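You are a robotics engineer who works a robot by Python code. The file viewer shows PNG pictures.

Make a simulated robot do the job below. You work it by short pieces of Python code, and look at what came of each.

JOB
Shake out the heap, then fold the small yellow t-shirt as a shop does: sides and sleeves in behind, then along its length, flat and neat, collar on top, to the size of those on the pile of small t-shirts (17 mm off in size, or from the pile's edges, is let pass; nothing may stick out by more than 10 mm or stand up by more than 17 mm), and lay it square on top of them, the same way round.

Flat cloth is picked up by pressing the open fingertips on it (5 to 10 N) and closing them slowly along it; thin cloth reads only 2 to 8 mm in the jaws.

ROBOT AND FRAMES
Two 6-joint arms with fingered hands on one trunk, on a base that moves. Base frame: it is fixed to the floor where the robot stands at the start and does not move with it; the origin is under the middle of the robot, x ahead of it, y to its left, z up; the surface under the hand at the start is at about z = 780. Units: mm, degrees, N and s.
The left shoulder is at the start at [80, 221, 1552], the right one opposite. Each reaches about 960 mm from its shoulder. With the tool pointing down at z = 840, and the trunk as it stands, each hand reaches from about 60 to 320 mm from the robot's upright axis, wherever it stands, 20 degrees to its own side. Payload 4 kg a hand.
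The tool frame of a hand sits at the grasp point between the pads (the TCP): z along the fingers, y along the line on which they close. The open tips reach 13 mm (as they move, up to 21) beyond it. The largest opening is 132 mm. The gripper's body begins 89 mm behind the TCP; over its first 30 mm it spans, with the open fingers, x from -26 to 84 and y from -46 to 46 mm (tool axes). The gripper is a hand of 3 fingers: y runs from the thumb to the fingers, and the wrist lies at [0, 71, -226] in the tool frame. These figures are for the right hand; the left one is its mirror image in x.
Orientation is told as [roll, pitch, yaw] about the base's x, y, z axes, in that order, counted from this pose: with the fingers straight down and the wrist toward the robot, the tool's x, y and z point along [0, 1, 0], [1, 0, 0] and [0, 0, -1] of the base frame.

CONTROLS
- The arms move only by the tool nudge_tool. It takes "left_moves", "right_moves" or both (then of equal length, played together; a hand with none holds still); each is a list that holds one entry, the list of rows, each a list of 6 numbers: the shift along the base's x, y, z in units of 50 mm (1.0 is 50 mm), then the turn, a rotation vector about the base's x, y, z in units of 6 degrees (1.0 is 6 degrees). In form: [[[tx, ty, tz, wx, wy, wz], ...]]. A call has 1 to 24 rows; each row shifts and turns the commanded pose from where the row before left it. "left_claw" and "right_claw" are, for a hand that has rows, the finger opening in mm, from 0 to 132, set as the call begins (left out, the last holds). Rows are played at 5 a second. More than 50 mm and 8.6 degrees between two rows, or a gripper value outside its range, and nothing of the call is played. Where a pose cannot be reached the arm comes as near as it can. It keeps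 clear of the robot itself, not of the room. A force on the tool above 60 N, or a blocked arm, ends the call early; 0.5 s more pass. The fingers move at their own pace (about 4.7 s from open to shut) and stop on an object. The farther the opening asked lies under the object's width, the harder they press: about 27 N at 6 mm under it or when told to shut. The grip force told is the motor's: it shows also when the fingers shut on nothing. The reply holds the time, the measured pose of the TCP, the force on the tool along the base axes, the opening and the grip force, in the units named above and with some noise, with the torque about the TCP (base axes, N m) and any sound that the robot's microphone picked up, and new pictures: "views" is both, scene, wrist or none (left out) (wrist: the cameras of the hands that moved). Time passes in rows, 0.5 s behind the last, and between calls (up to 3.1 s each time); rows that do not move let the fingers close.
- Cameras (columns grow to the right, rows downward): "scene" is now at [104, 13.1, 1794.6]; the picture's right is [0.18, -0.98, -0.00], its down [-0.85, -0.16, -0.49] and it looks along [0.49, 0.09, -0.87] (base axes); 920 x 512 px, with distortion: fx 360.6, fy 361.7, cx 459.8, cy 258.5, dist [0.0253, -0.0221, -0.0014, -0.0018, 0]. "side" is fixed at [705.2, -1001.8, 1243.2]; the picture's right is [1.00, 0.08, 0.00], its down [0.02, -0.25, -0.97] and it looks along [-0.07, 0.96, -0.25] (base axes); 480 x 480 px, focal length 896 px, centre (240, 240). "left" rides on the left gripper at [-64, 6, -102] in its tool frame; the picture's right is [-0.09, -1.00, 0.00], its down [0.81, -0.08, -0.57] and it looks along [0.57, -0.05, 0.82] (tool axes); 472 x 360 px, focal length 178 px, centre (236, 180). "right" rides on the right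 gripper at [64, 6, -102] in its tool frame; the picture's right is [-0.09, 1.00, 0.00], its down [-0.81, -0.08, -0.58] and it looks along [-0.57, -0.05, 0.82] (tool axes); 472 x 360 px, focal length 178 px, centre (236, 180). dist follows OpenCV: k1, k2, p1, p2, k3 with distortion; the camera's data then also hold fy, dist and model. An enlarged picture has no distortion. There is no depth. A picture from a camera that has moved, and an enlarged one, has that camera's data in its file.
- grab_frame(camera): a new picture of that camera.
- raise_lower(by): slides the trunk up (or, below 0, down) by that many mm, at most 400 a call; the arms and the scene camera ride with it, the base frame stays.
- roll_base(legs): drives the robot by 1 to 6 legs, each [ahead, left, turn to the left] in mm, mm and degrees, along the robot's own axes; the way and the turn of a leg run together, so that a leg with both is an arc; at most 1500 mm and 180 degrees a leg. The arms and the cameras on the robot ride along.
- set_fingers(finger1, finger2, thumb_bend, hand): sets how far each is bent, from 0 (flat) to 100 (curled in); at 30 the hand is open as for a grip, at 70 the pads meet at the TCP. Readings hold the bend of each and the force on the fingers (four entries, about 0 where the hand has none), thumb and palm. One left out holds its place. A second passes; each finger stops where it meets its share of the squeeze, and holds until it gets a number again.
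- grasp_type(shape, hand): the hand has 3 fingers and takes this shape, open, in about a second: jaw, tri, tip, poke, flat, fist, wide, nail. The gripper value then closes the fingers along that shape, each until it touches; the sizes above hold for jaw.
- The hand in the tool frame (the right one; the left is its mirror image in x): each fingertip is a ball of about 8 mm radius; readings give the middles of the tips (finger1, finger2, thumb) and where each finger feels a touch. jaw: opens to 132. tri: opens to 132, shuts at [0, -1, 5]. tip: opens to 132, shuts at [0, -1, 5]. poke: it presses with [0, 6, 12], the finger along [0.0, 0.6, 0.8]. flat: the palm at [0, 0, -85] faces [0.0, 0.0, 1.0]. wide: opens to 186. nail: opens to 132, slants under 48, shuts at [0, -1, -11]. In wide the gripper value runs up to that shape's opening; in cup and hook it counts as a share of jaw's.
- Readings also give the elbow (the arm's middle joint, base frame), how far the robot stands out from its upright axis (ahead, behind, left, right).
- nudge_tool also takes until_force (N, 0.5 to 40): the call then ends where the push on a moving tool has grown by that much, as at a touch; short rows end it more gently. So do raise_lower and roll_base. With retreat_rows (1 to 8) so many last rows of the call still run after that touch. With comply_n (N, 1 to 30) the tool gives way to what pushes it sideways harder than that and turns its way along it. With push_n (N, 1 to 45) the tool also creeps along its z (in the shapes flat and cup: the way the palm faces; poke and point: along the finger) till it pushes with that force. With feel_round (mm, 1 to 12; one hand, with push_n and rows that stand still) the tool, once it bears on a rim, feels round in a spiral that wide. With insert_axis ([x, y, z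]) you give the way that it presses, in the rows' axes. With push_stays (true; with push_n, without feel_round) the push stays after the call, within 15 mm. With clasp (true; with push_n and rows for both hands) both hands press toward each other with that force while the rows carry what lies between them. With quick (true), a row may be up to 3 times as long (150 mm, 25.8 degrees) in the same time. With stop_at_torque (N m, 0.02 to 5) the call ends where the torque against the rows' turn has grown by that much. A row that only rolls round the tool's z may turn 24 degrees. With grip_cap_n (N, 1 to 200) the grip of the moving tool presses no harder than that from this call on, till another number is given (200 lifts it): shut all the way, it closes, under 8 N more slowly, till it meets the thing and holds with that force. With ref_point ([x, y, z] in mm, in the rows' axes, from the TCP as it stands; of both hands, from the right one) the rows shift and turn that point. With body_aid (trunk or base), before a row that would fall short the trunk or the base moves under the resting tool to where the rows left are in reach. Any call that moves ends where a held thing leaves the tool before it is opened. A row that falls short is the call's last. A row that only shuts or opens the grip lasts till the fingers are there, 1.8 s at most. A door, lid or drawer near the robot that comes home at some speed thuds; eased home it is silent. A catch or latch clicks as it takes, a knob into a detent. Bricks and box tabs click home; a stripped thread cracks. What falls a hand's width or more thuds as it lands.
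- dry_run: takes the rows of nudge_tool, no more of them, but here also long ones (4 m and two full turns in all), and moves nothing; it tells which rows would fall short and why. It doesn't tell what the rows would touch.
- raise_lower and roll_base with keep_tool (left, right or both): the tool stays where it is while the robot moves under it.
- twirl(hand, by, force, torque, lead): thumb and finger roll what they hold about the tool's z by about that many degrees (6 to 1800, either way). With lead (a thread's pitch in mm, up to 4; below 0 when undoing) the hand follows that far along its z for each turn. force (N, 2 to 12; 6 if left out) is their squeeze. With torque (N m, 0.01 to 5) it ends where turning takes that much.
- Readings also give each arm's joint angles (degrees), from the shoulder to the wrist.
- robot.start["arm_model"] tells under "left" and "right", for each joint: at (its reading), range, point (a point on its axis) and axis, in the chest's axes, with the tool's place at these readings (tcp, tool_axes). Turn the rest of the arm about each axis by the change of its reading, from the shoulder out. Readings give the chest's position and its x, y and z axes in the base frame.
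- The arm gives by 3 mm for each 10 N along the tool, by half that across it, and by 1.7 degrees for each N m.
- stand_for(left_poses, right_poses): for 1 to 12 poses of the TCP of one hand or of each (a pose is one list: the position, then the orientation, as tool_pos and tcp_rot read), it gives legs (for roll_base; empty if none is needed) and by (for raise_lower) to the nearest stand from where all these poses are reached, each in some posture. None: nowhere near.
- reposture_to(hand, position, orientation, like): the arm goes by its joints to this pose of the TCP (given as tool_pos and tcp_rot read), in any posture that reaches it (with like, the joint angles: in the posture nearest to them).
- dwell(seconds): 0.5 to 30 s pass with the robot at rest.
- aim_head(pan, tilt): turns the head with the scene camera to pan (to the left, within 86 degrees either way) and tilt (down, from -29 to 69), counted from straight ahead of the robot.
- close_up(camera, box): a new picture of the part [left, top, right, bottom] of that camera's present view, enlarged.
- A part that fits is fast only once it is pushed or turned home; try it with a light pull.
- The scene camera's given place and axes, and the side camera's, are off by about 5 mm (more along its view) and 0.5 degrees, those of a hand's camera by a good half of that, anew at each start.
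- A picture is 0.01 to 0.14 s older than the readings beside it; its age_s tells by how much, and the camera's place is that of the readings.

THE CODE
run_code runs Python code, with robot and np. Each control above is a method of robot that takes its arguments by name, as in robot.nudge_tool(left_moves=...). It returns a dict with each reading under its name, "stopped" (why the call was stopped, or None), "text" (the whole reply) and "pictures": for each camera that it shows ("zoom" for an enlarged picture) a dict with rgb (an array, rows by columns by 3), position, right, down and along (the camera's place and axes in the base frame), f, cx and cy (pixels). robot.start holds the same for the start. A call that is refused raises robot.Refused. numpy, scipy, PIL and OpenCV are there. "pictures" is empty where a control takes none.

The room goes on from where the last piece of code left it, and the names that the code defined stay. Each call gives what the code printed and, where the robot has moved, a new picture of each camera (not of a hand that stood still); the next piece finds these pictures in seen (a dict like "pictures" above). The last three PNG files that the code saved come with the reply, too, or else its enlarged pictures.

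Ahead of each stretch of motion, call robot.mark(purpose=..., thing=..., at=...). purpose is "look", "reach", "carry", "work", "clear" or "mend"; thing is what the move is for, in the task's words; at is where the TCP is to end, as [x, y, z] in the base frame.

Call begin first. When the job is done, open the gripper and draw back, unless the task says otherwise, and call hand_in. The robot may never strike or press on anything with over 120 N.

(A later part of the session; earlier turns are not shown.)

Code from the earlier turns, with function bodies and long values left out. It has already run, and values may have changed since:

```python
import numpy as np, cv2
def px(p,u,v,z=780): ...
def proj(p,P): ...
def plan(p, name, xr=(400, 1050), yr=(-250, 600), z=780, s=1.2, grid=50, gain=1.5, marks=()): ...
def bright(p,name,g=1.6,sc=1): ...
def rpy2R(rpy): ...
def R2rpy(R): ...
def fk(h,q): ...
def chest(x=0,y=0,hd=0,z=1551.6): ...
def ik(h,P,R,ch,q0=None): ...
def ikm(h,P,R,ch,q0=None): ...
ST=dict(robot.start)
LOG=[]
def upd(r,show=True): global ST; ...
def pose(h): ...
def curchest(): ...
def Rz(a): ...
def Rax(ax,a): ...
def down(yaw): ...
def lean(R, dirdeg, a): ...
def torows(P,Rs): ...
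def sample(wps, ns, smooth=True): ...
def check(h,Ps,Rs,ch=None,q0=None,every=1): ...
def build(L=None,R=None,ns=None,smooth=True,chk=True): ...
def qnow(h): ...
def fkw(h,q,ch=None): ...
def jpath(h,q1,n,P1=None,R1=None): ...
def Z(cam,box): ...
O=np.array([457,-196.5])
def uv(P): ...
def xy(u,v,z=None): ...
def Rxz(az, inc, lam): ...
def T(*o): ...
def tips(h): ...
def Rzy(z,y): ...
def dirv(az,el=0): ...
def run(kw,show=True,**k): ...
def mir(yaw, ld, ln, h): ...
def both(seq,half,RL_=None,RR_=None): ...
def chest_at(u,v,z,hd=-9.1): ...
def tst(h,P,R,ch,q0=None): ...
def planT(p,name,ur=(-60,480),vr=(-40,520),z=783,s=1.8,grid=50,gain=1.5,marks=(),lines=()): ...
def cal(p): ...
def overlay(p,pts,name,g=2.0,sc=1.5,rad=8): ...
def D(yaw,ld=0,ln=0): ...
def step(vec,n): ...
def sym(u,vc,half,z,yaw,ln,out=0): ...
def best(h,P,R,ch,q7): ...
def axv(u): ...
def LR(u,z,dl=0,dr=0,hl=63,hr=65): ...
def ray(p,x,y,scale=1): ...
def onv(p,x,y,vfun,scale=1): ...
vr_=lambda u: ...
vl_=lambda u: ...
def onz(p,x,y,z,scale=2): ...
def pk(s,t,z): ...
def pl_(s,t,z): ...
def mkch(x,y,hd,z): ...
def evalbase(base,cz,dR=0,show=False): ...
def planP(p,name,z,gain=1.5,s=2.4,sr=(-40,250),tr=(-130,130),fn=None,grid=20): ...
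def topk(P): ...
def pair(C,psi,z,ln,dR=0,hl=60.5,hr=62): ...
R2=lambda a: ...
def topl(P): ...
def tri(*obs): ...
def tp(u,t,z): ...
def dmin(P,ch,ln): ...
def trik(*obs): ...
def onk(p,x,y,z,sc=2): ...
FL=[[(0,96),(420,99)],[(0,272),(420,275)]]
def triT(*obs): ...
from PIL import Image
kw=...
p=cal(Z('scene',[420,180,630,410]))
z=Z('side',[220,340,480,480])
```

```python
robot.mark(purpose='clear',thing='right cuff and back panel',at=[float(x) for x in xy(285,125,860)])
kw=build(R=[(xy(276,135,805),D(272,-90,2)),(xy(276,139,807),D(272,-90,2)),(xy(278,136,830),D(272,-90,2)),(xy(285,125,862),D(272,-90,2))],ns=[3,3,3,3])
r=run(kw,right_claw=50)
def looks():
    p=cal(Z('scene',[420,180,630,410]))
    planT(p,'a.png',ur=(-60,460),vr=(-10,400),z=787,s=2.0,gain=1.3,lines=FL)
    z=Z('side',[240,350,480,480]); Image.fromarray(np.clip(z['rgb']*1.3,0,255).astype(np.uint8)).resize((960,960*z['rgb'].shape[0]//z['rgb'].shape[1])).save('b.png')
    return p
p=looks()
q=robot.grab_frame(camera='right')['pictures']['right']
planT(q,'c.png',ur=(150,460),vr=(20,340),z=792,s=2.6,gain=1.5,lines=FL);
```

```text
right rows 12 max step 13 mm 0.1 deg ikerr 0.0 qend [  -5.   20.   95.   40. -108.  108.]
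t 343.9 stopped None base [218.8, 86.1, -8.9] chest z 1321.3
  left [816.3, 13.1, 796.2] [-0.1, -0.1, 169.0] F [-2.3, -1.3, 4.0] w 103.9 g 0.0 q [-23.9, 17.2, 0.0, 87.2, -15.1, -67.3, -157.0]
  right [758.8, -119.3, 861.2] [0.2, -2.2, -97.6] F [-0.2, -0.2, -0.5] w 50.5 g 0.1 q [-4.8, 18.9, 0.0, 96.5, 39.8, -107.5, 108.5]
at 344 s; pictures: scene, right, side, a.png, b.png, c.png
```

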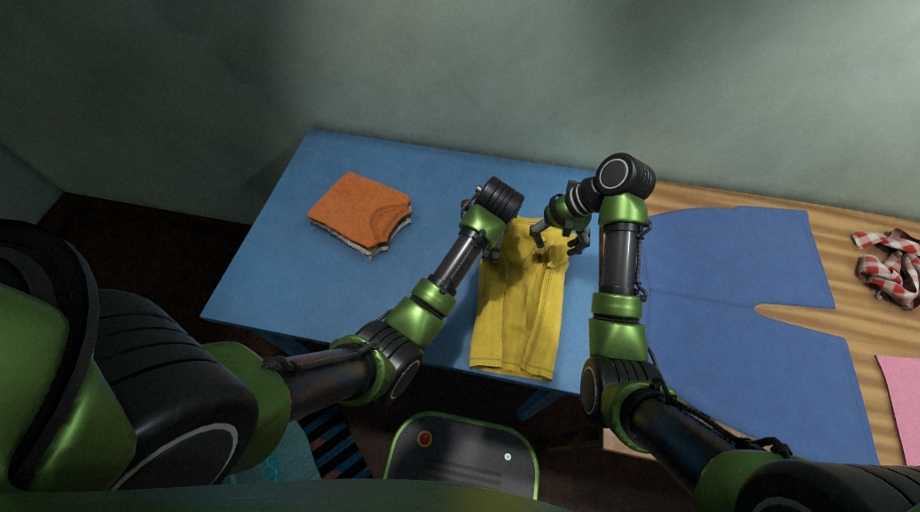

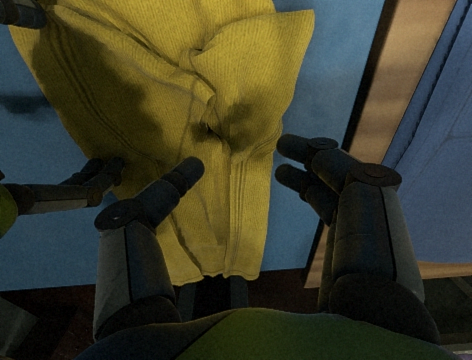

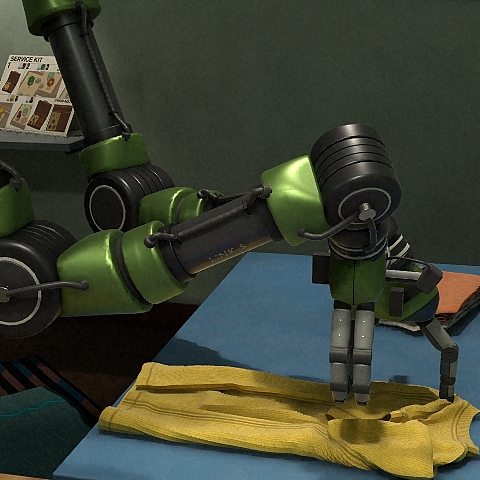

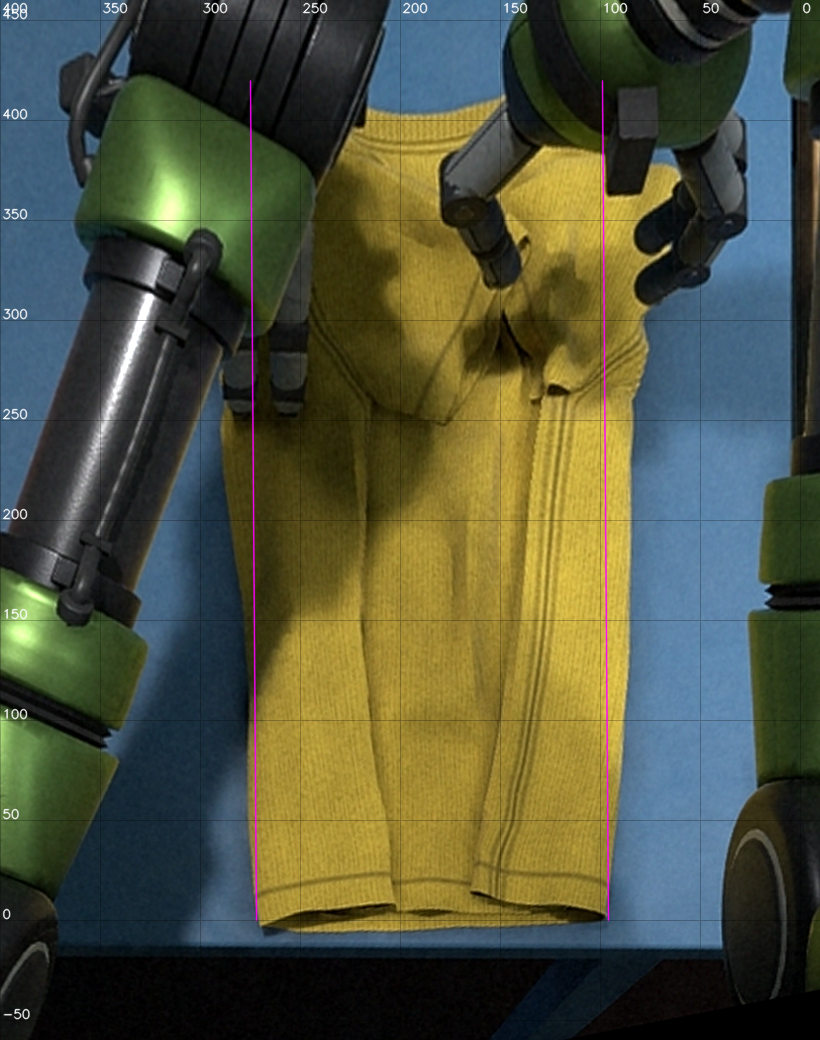

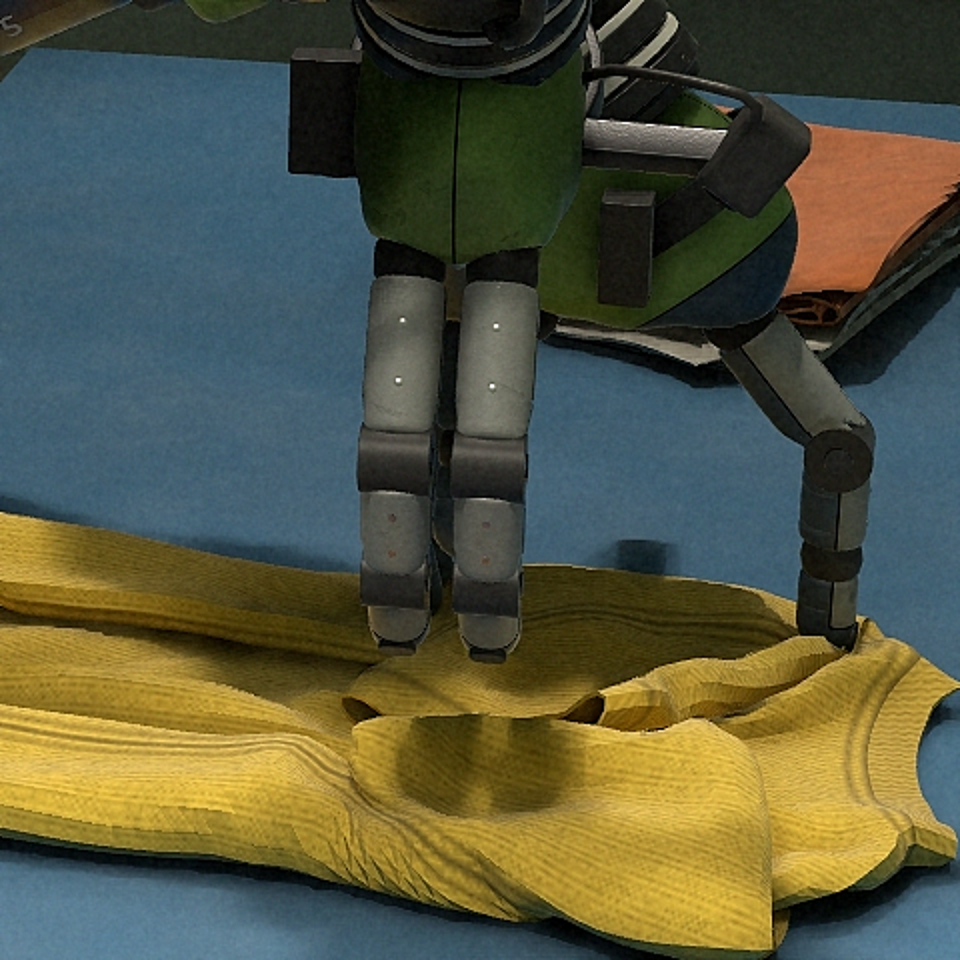

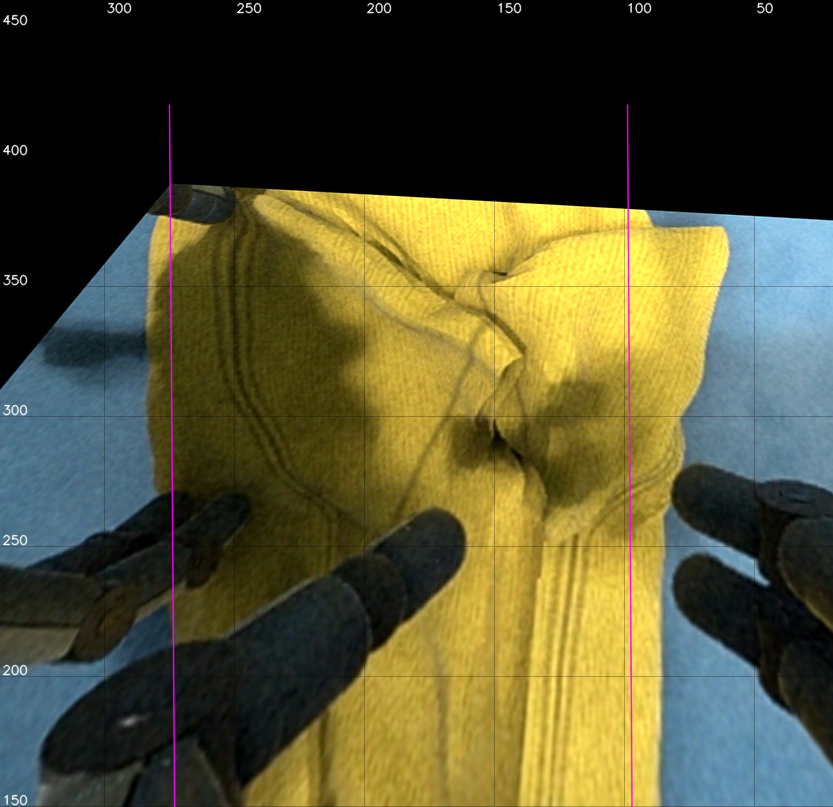

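```python
zr=Z('right',[130,0,330,180]); Image.fromarray(np.clip(zr['rgb']*1.5,0,255).astype(np.uint8)).resize((zr['rgb'].shape[1]*2,zr['rgb'].shape[0]*2),Image.BICUBIC).save('a.png')
zl=Z('left',[130,170,330,310]); Image.fromarray(np.clip(zl['rgb']*1.9,0,255).astype(np.uint8)).resize((zl['rgb'].shape[1]*2,zl['rgb'].shape[0]*2),Image.BICUBIC).save('b.png')
zs=Z('side',[310,390,460,480]); Image.fromarray(np.clip(zs['rgb']*1.3,0,255).astype(np.uint8)).resize((zs['rgb'].shape[1]*2,zs['rgb'].shape[0]*2),Image.BICUBIC).save('c.png')
print(zr['rgb'].shape,zl['rgb'].shape,zs['rgb'].shape)
```

```text
(360, 472, 3) (360, 472, 3) (480, 480, 3)
at 344 s; pictures: a.png, b.png, c.png
```

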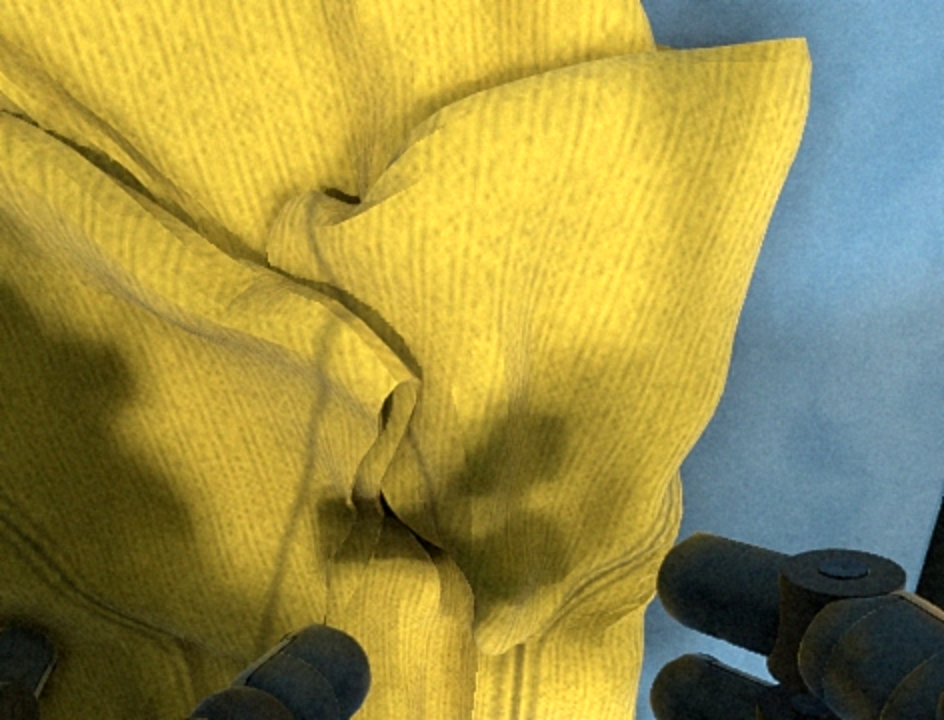

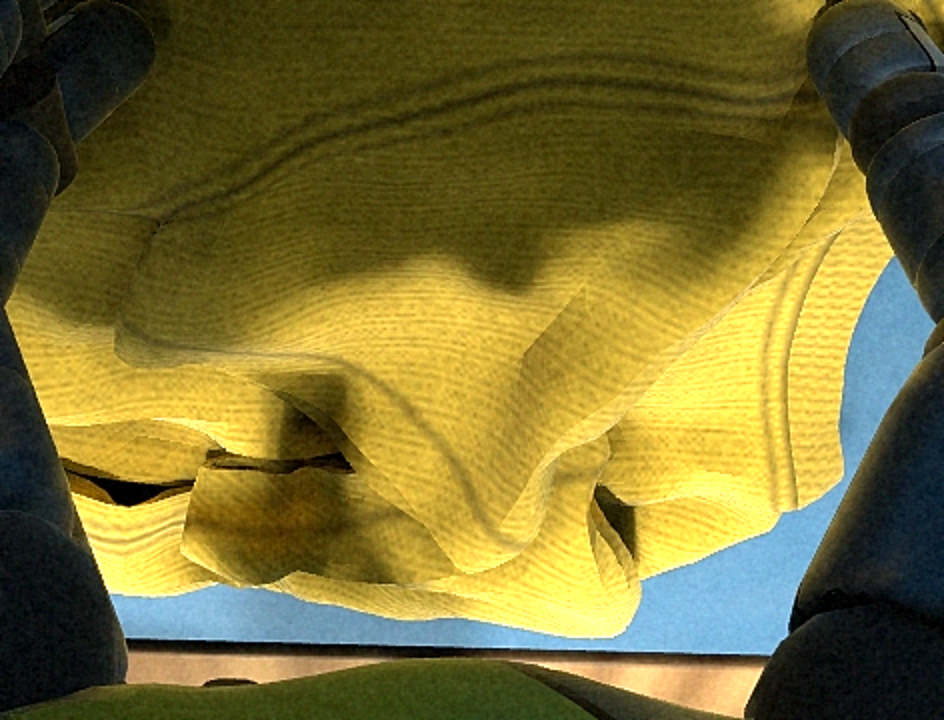

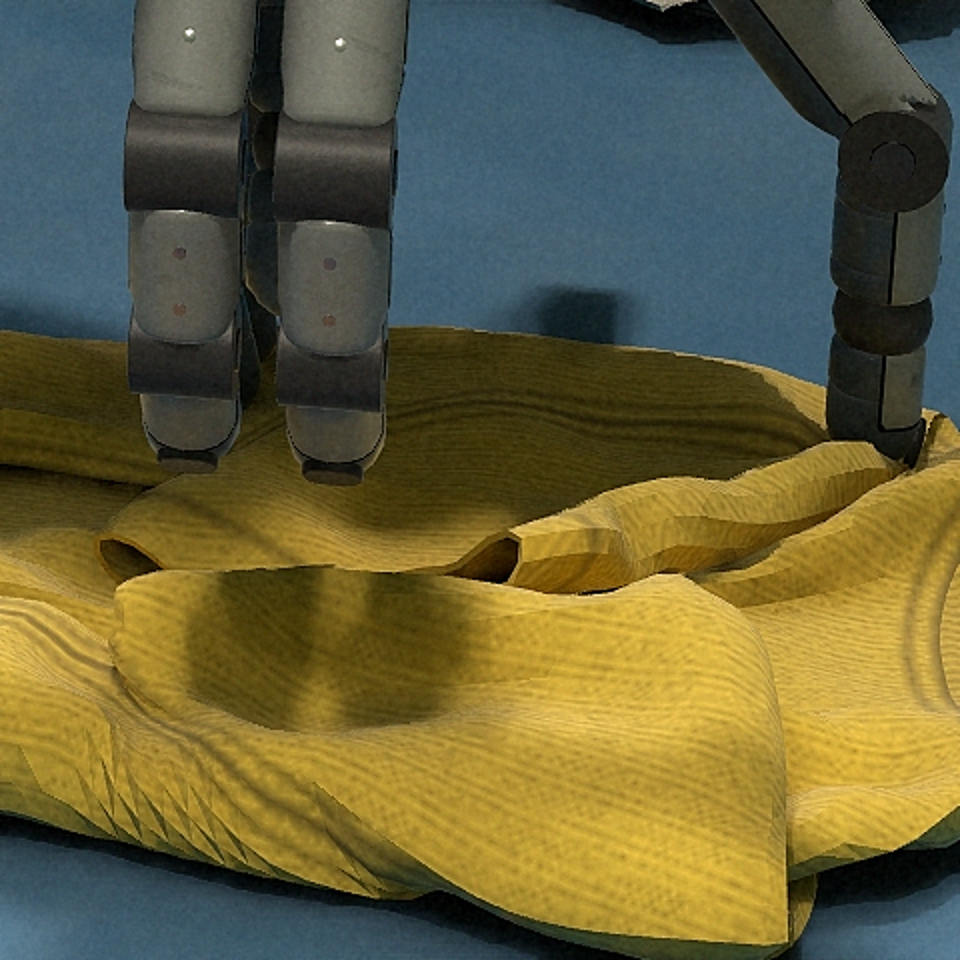

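```python
print('ridge near end',triT((zr,497,650,2),(zl,185,555,2),(zs,120,590,2)))
print('left cuff top corner',triT((zr,412,382,2),(zs,520,535,2)),triT((zr,412,382,2),(zl,470,572,2)))
print('R shoulder bulge',triT((zr,806,40,2),(zs,786,942,2)),triT((zr,806,40,2),(zl,620,635,2)))
print('ridge far end',triT((zr,440,115,2),(zs,680,577,2)))
print('cuff low corner',triT((zr,475,615,2),(zl,207,467,2)))
print('cuff mid edge',triT((zr,385,500,2),(zl,350,467,2)))
print('back panel ridge',triT((zr,440,560,2),(zl,215,450,2)))
for x in (200,300,400,500,600):
    print(onv(zs,x,{200:570,300:566,400:570,500:582,600:594}[x],lambda u:120,2))
```

```text
ridge near end (array([259. , 126.9, 806.9]), [2.9, 2.1, 3.0])
left cuff top corner (array([325. , 136.8, 822.8]), [1.5, 1.5]) (array([323.5, 137.6, 811.1]), [1.1, 1.1])
R shoulder bulge (array([371.6,  62.7, 794.8]), [0.5, 0.5]) (array([370.4,  61.6, 792.7]), [2.0, 2.0])
ridge far end (array([356.6, 127.2, 823.9]), [6.3, 6.3])
cuff low corner (array([259.1, 130.1, 785.1]), [1.3, 1.3])
cuff mid edge (array([295.8, 148.7, 794.6]), [1.2, 1.2])
back panel ridge (array([268.4, 138.7, 783.6]), [7.7, 7.7])
[272.4 120.  818.7]
[288.9 120.  821.4]
[305.3 120.  822.5]
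[321.7 120.  822.3]
[337.9 120.  822. ]
at 344 s; pictures: none, as the robot has not moved
```

```python
print(np.round([uv(O+np.r_[D(272,-90,10)[:2,2]*100,0]) if len(O)==3 else 0],1), np.round(D(272,-90,10)[:,2],2))
robot.mark(purpose='reach',thing='right sleeve of the yellow t-shirt',at=[float(x) for x in xy(287,120,809)])
kw=build(R=[(xy(286,121,832),D(272,-90,2)),(xy(287,119,809),D(272,-90,2))],ns=[3,4])
r=run(kw,right_claw=44)
zr=Z('right',[130,60,330,240]); Image.fromarray(np.clip(zr['rgb']*1.7,0,255).astype(np.uint8)).resize((944,720),Image.BICUBIC).save('a.png')
zl=Z('left',[130,170,330,310]); Image.fromarray(np.clip(zl['rgb']*1.9,0,255).astype(np.uint8)).resize((944,720),Image.BICUBIC).save('b.png')
print([ (uv(t),round(t[2],1)) for t in tips('right')])
```

```text
[0] [-0.  -0.2 -1. ]
right rows 7 max step 11 mm 0.1 deg ikerr 0.0 qend [  -4.   18.   89.   39. -102.  102.]
t 345.9 stopped None base [218.8, 86.2, -8.9] chest z 1321.3
  left [816.6, 13.5, 797.1] [-0.1, 0.0, 169.0] F [-1.7, -0.5, 5.8] w 93.3 g 3.1 q [-23.9, 17.2, 0.0, 87.4, -15.1, -67.3, -157.1]
  right [759.0, -125.7, 809.0] [0.1, -2.2, -97.0] F [0.3, 0.1, 0.2] w 43.5 g 0.0 q [-4.0, 17.1, 0.0, 90.0, 38.7, -102.0, 102.1]
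[(array([300. ,  88.9]), np.float64(805.4)), (array([276.,  89.]), np.float64(804.9)), (array([286. , 148.7]), np.float64(803.7))]
at 346 s; pictures: scene, right, left, side, a.png, b.png
```

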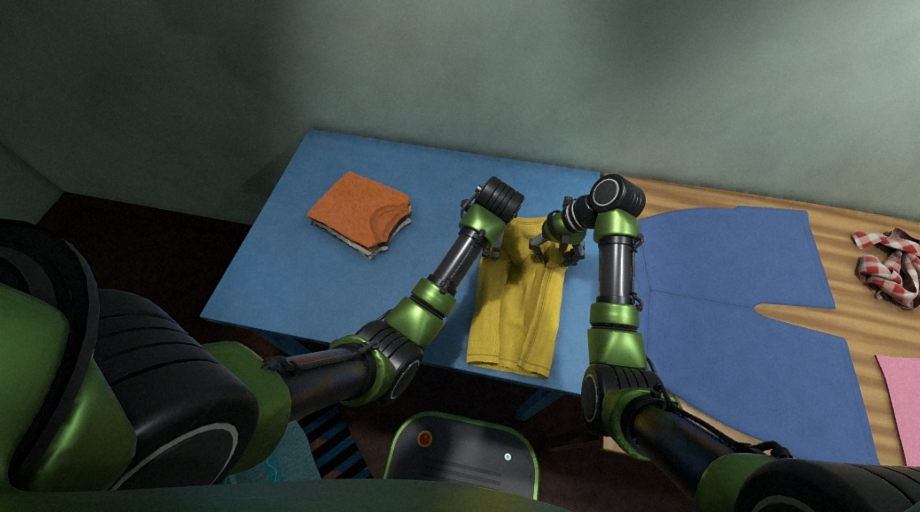

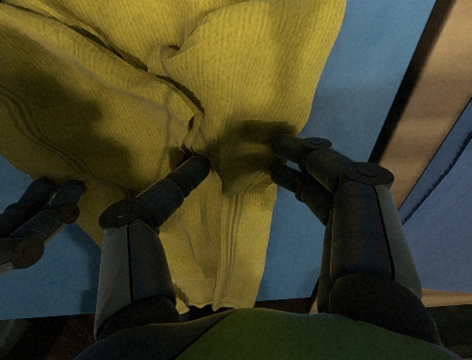

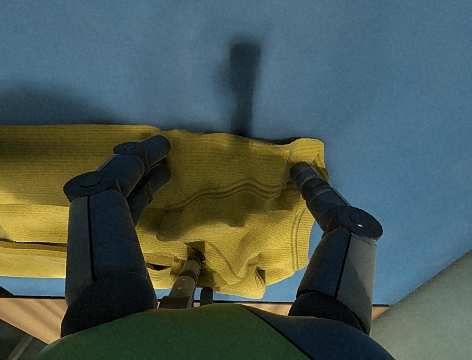

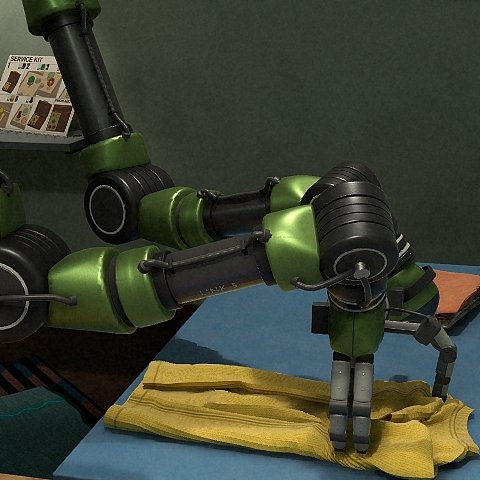

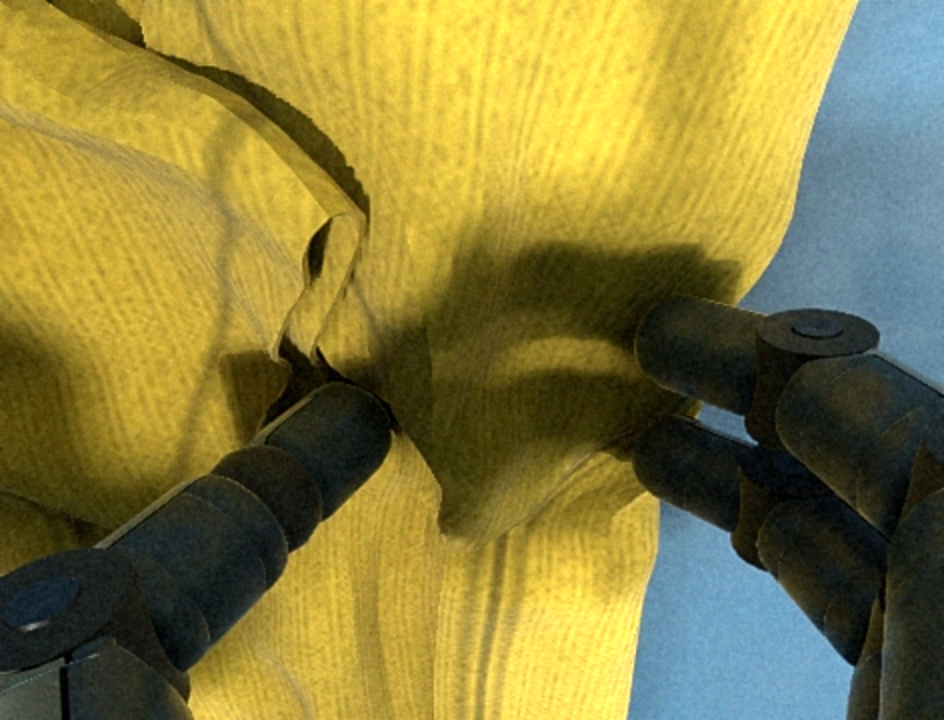

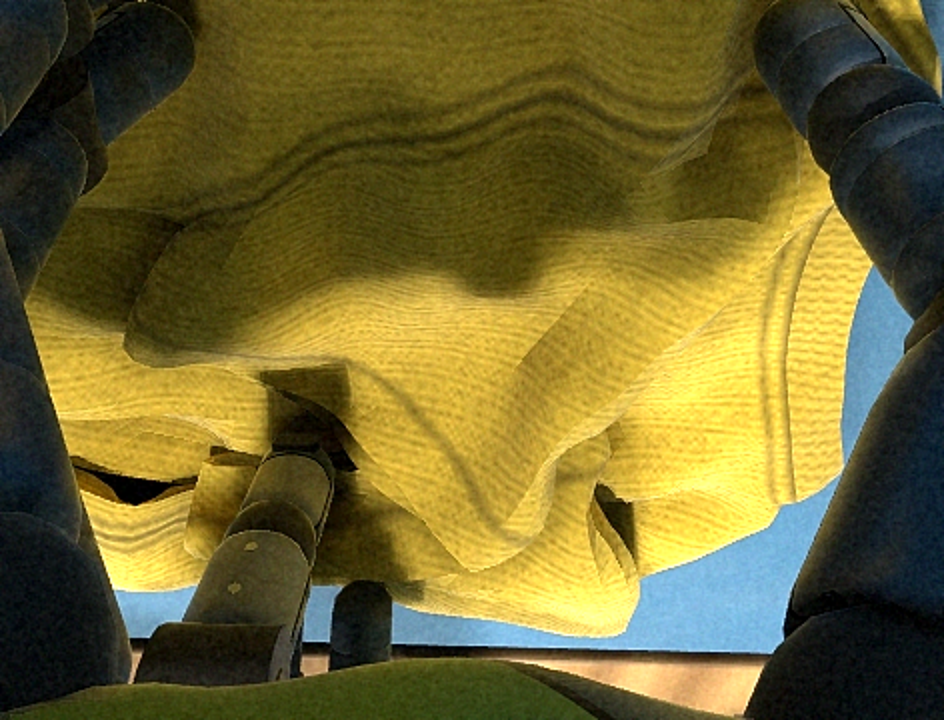

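```python
print(LOG[-1]['text'][:2500])
p=looks()
```

```text
clock: 345.9
left_tool_pos: [816.6, 13.5, 797.1]
left_tcp_rot: [-0.1, 0.0, 169.0]
left_contact_force: [-1.7, -0.5, 5.8]
left_torque: [0.07, -0.08, 0.03]
left_width: 93.3
left_grasp_force: 3.1
left_shape: jaw
left_bend: [44.0, 42.0, 41.0]
left_finger forces: [0.0, 0.1, 0.1, 0.0, 0.1, 0.1]
left_fingertips: [[-12.3, 51.1, 6.0], [12.5, 53.8, 4.9], [0.1, -52.0, 4.2]]
left_joint angles: [-23.9, 17.2, 0.0, 87.4, -15.1, -67.3, -157.1]
left_elbow: [459.0, 212.0, 975.1]
right_tool_pos: [759.0, -125.7, 809.0]
right_tcp_rot: [0.1, -2.2, -97.0]
right_contact_force: [0.3, 0.1, 0.2]
right_torque: [-0.01, 0.03, 0.02]
right_width: 43.5
right_grasp_force: 0.0
right_shape: jaw
right_bend: [57.0, 57.0, 57.0]
right_finger forces: [0.0, 0.0, 0.0, 0.0, 0.1, 0.0]
right_fingertips: [[12.2, 30.3, 4.8], [-11.8, 29.2, 5.2], [0.6, -30.1, 4.1]]
right_joint angles: [-4.0, 17.1, 0.0, 90.0, 38.7, -102.0, 102.1]
right_elbow: [412.0, -157.0, 974.0]
right joints allow a turn about the tool's z of: [70.0, -20.0]
trunk travel left (down, up): [-574.0, 266.0]
robot x, y, heading: [218.8, 86.2, -8.9]
stands out: [680.0, 290.0, 320.0, 300.0]
chest position: [224.3, 85.0, 1321.3]
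chest axes: [[0.9878, -0.1554, -0.002], [0.1554, 0.9879, 0.0004], [0.0019, -0.0007, 1.0]]
head pan, tilt: [10.6, 60.2]
at 346 s; pictures: a.png, b.png
```

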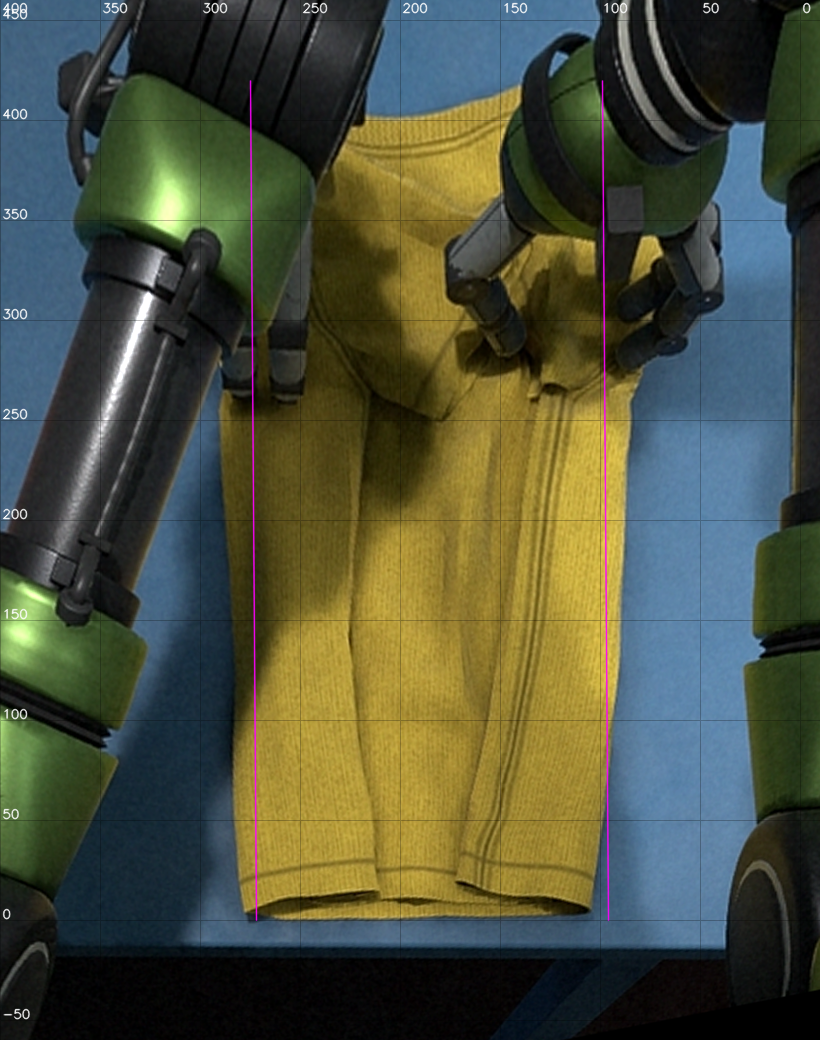

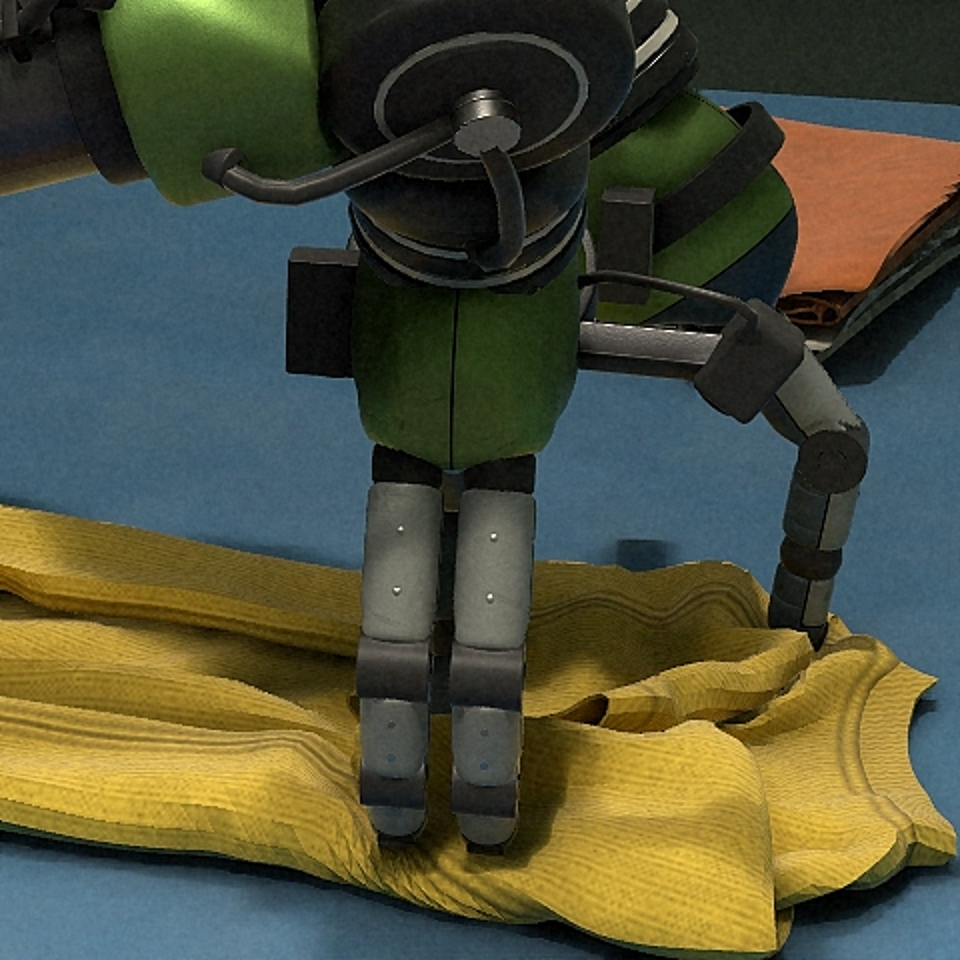

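```python
robot.mark(purpose='work',thing='right sleeve of the yellow t-shirt',at=[float(x) for x in xy(287,121,808)])
kw=build(R=[(xy(287,120,808),D(272,-90,2)),(xy(287,121,808),D(272,-90,2))],ns=[3,7])
kw['left_moves']=[step([0,0,0.5],2)+[[0.0]*6]*8]
r=run(kw,right_claw=0,left_claw=107)
print([ (uv(t),round(t[2],1)) for t in tips('right')],ST['right_finger forces'])
zr=Z('right',[130,60,330,240]); Image.fromarray(np.clip(zr['rgb']*1.7,0,255).astype(np.uint8)).resize((944,720),Image.BICUBIC).save('c.png')
p=looks()
```

```text
right rows 10 max step 1 mm 0.1 deg ikerr 0.0 qend [  -4.   18.   88.   39. -101.  102.]
t 349.5 stopped None base [218.8, 86.1, -8.9] chest z 1321.3
  left [816.9, 13.9, 796.5] [-0.1, -0.1, 169.0] F [-1.6, -0.1, 3.9] w 94.2 g 0.5 q [-23.8, 17.2, 0.0, 87.3, -15.1, -67.3, -157.1]
  right [759.7, -123.5, 807.7] [-0.1, -1.8, -97.5] F [0.1, -0.5, 0.0] w 0.0 g 27.0 q [-4.1, 17.1, 0.0, 89.7, 39.1, -101.5, 102.6]
[(array([299.2, 115.7]), np.float64(801.5)), (array([274.2, 115.6]), np.float64(801.4)), (array([286.8, 131.2]), np.float64(803.2))] [0.0, 0.0, 0.0, 0.0, 0.1, 0.0]
at 350 s; pictures: scene, right, side, c.png, a.png, b.png
```

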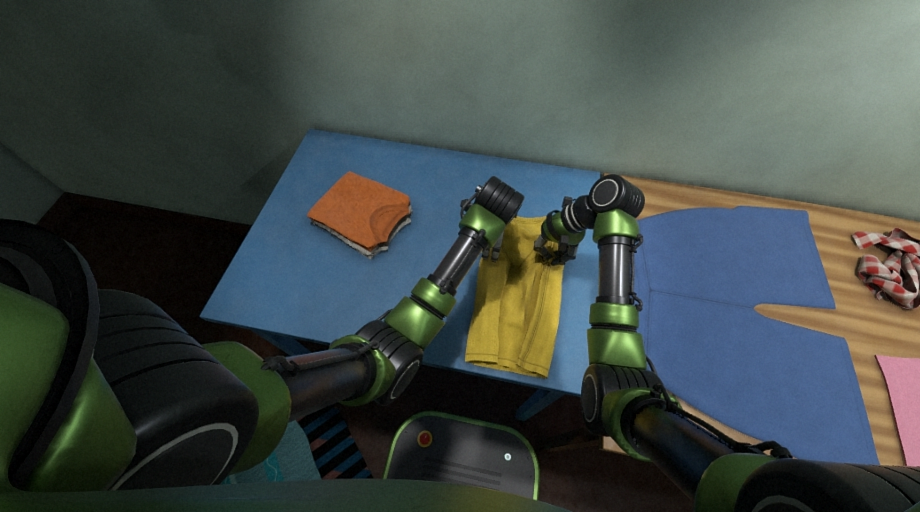

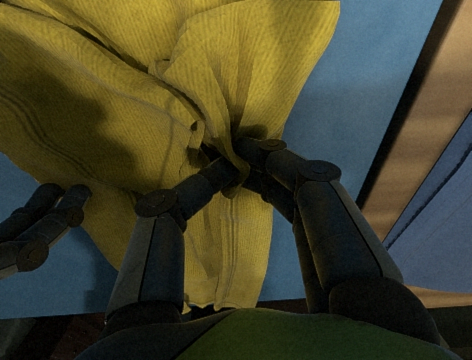

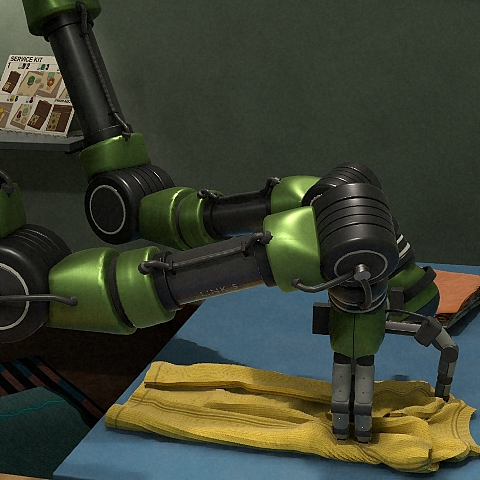

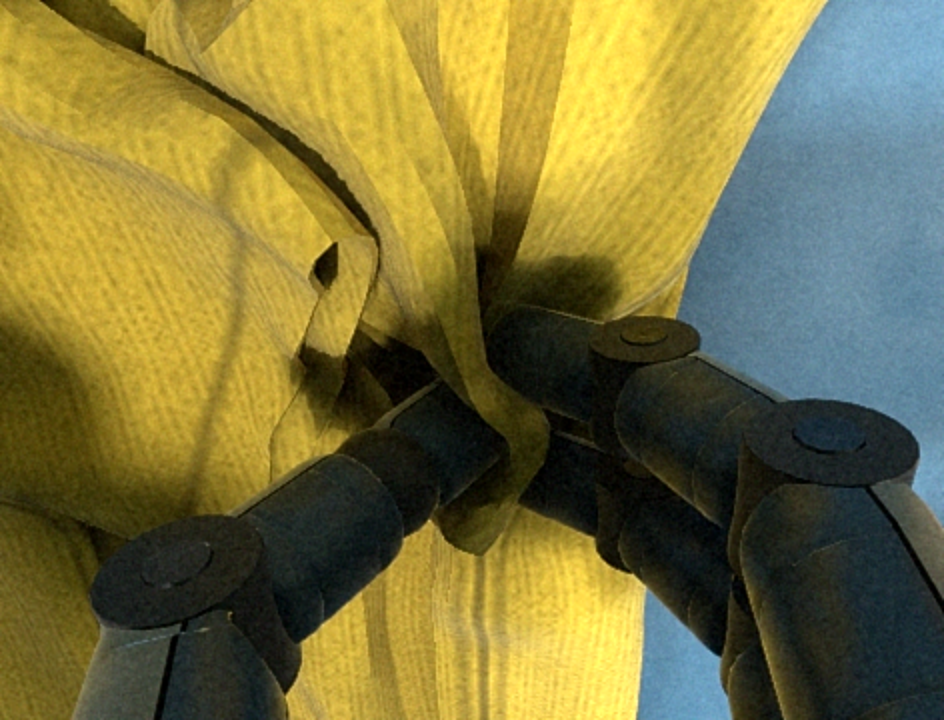

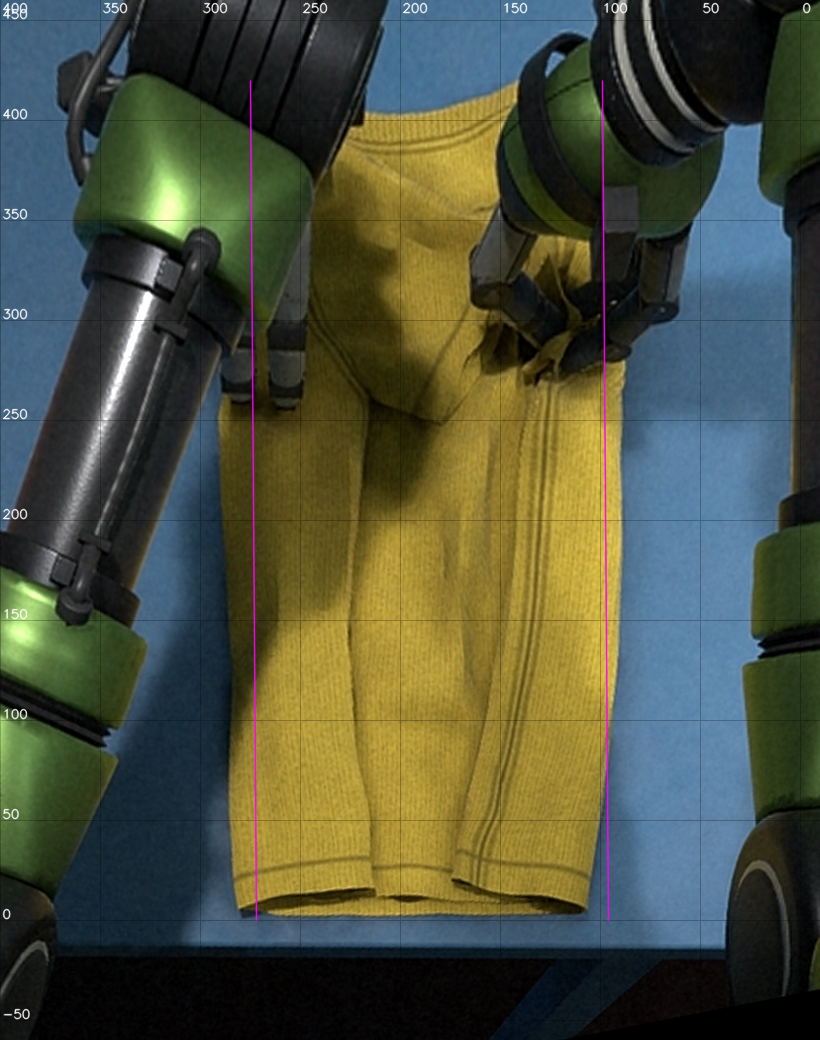

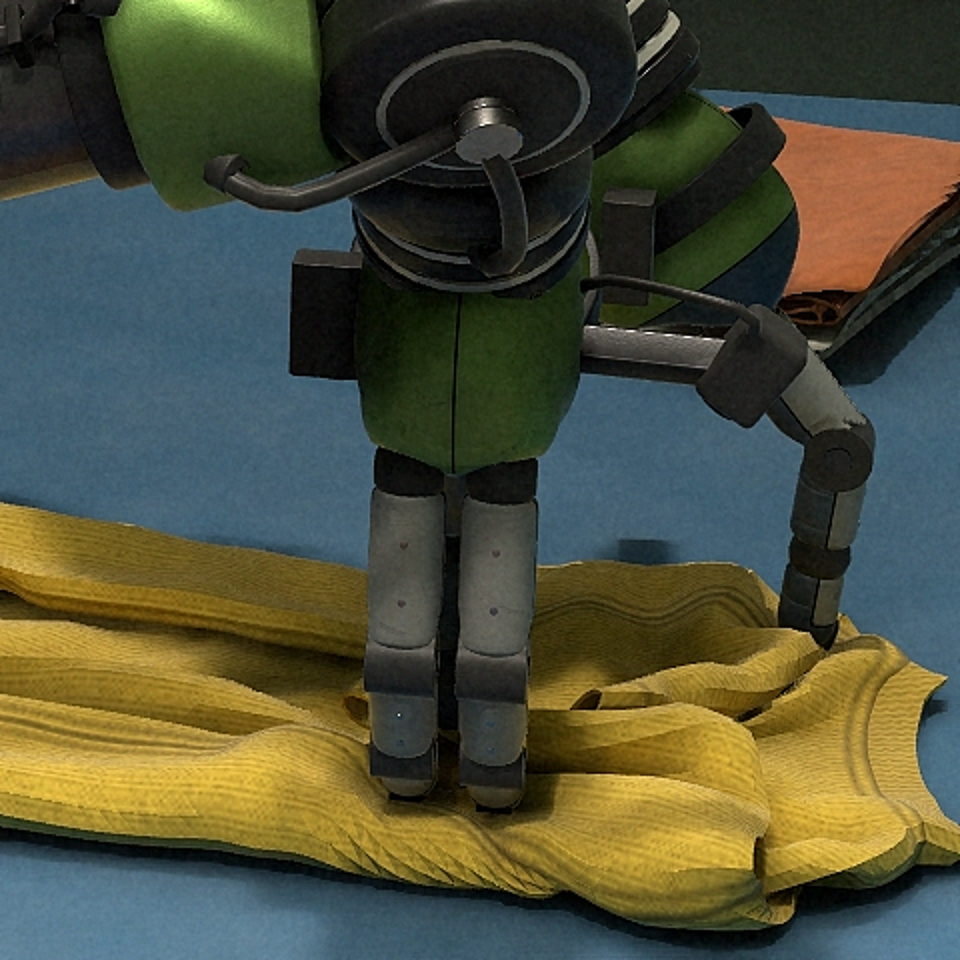

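```python
FL=[[(0,106),(420,99)],[(0,281),(420,275)]]
robot.mark(purpose='work',thing='right sleeve of the yellow t-shirt',at=[float(x) for x in xy(286,108,848)])
kw=build(R=[(xy(287,114,826),D(272,-90,2)),(xy(286,108,848),D(272,-90,2))],ns=[4,4])
r=run(kw)
zl=Z('left',[130,170,330,310]); Image.fromarray(np.clip(zl['rgb']*1.9,0,255).astype(np.uint8)).resize((944,720),Image.BICUBIC).save('c.png')
p=looks()
```

```text
right rows 8 max step 6 mm 0.1 deg ikerr 0.0 qend [  -3.   19.   94.   40. -107.  105.]
t 352.1 stopped None base [218.8, 86.1, -8.9] chest z 1321.3
  left [816.9, 13.9, 796.4] [-0.2, -0.1, 169.0] F [-1.8, 0.0, 4.0] w 94.0 g 0.3 q [-23.8, 17.2, 0.0, 87.3, -15.1, -67.3, -157.1]
  right [756.8, -136.2, 848.1] [-0.5, -1.8, -97.0] F [0.0, -0.2, -0.6] w 0.0 g 27.3 q [-2.6, 18.6, 0.0, 94.4, 40.4, -107.9, 105.5]
at 352 s; pictures: scene, right, side, c.png, a.png, b.png
```

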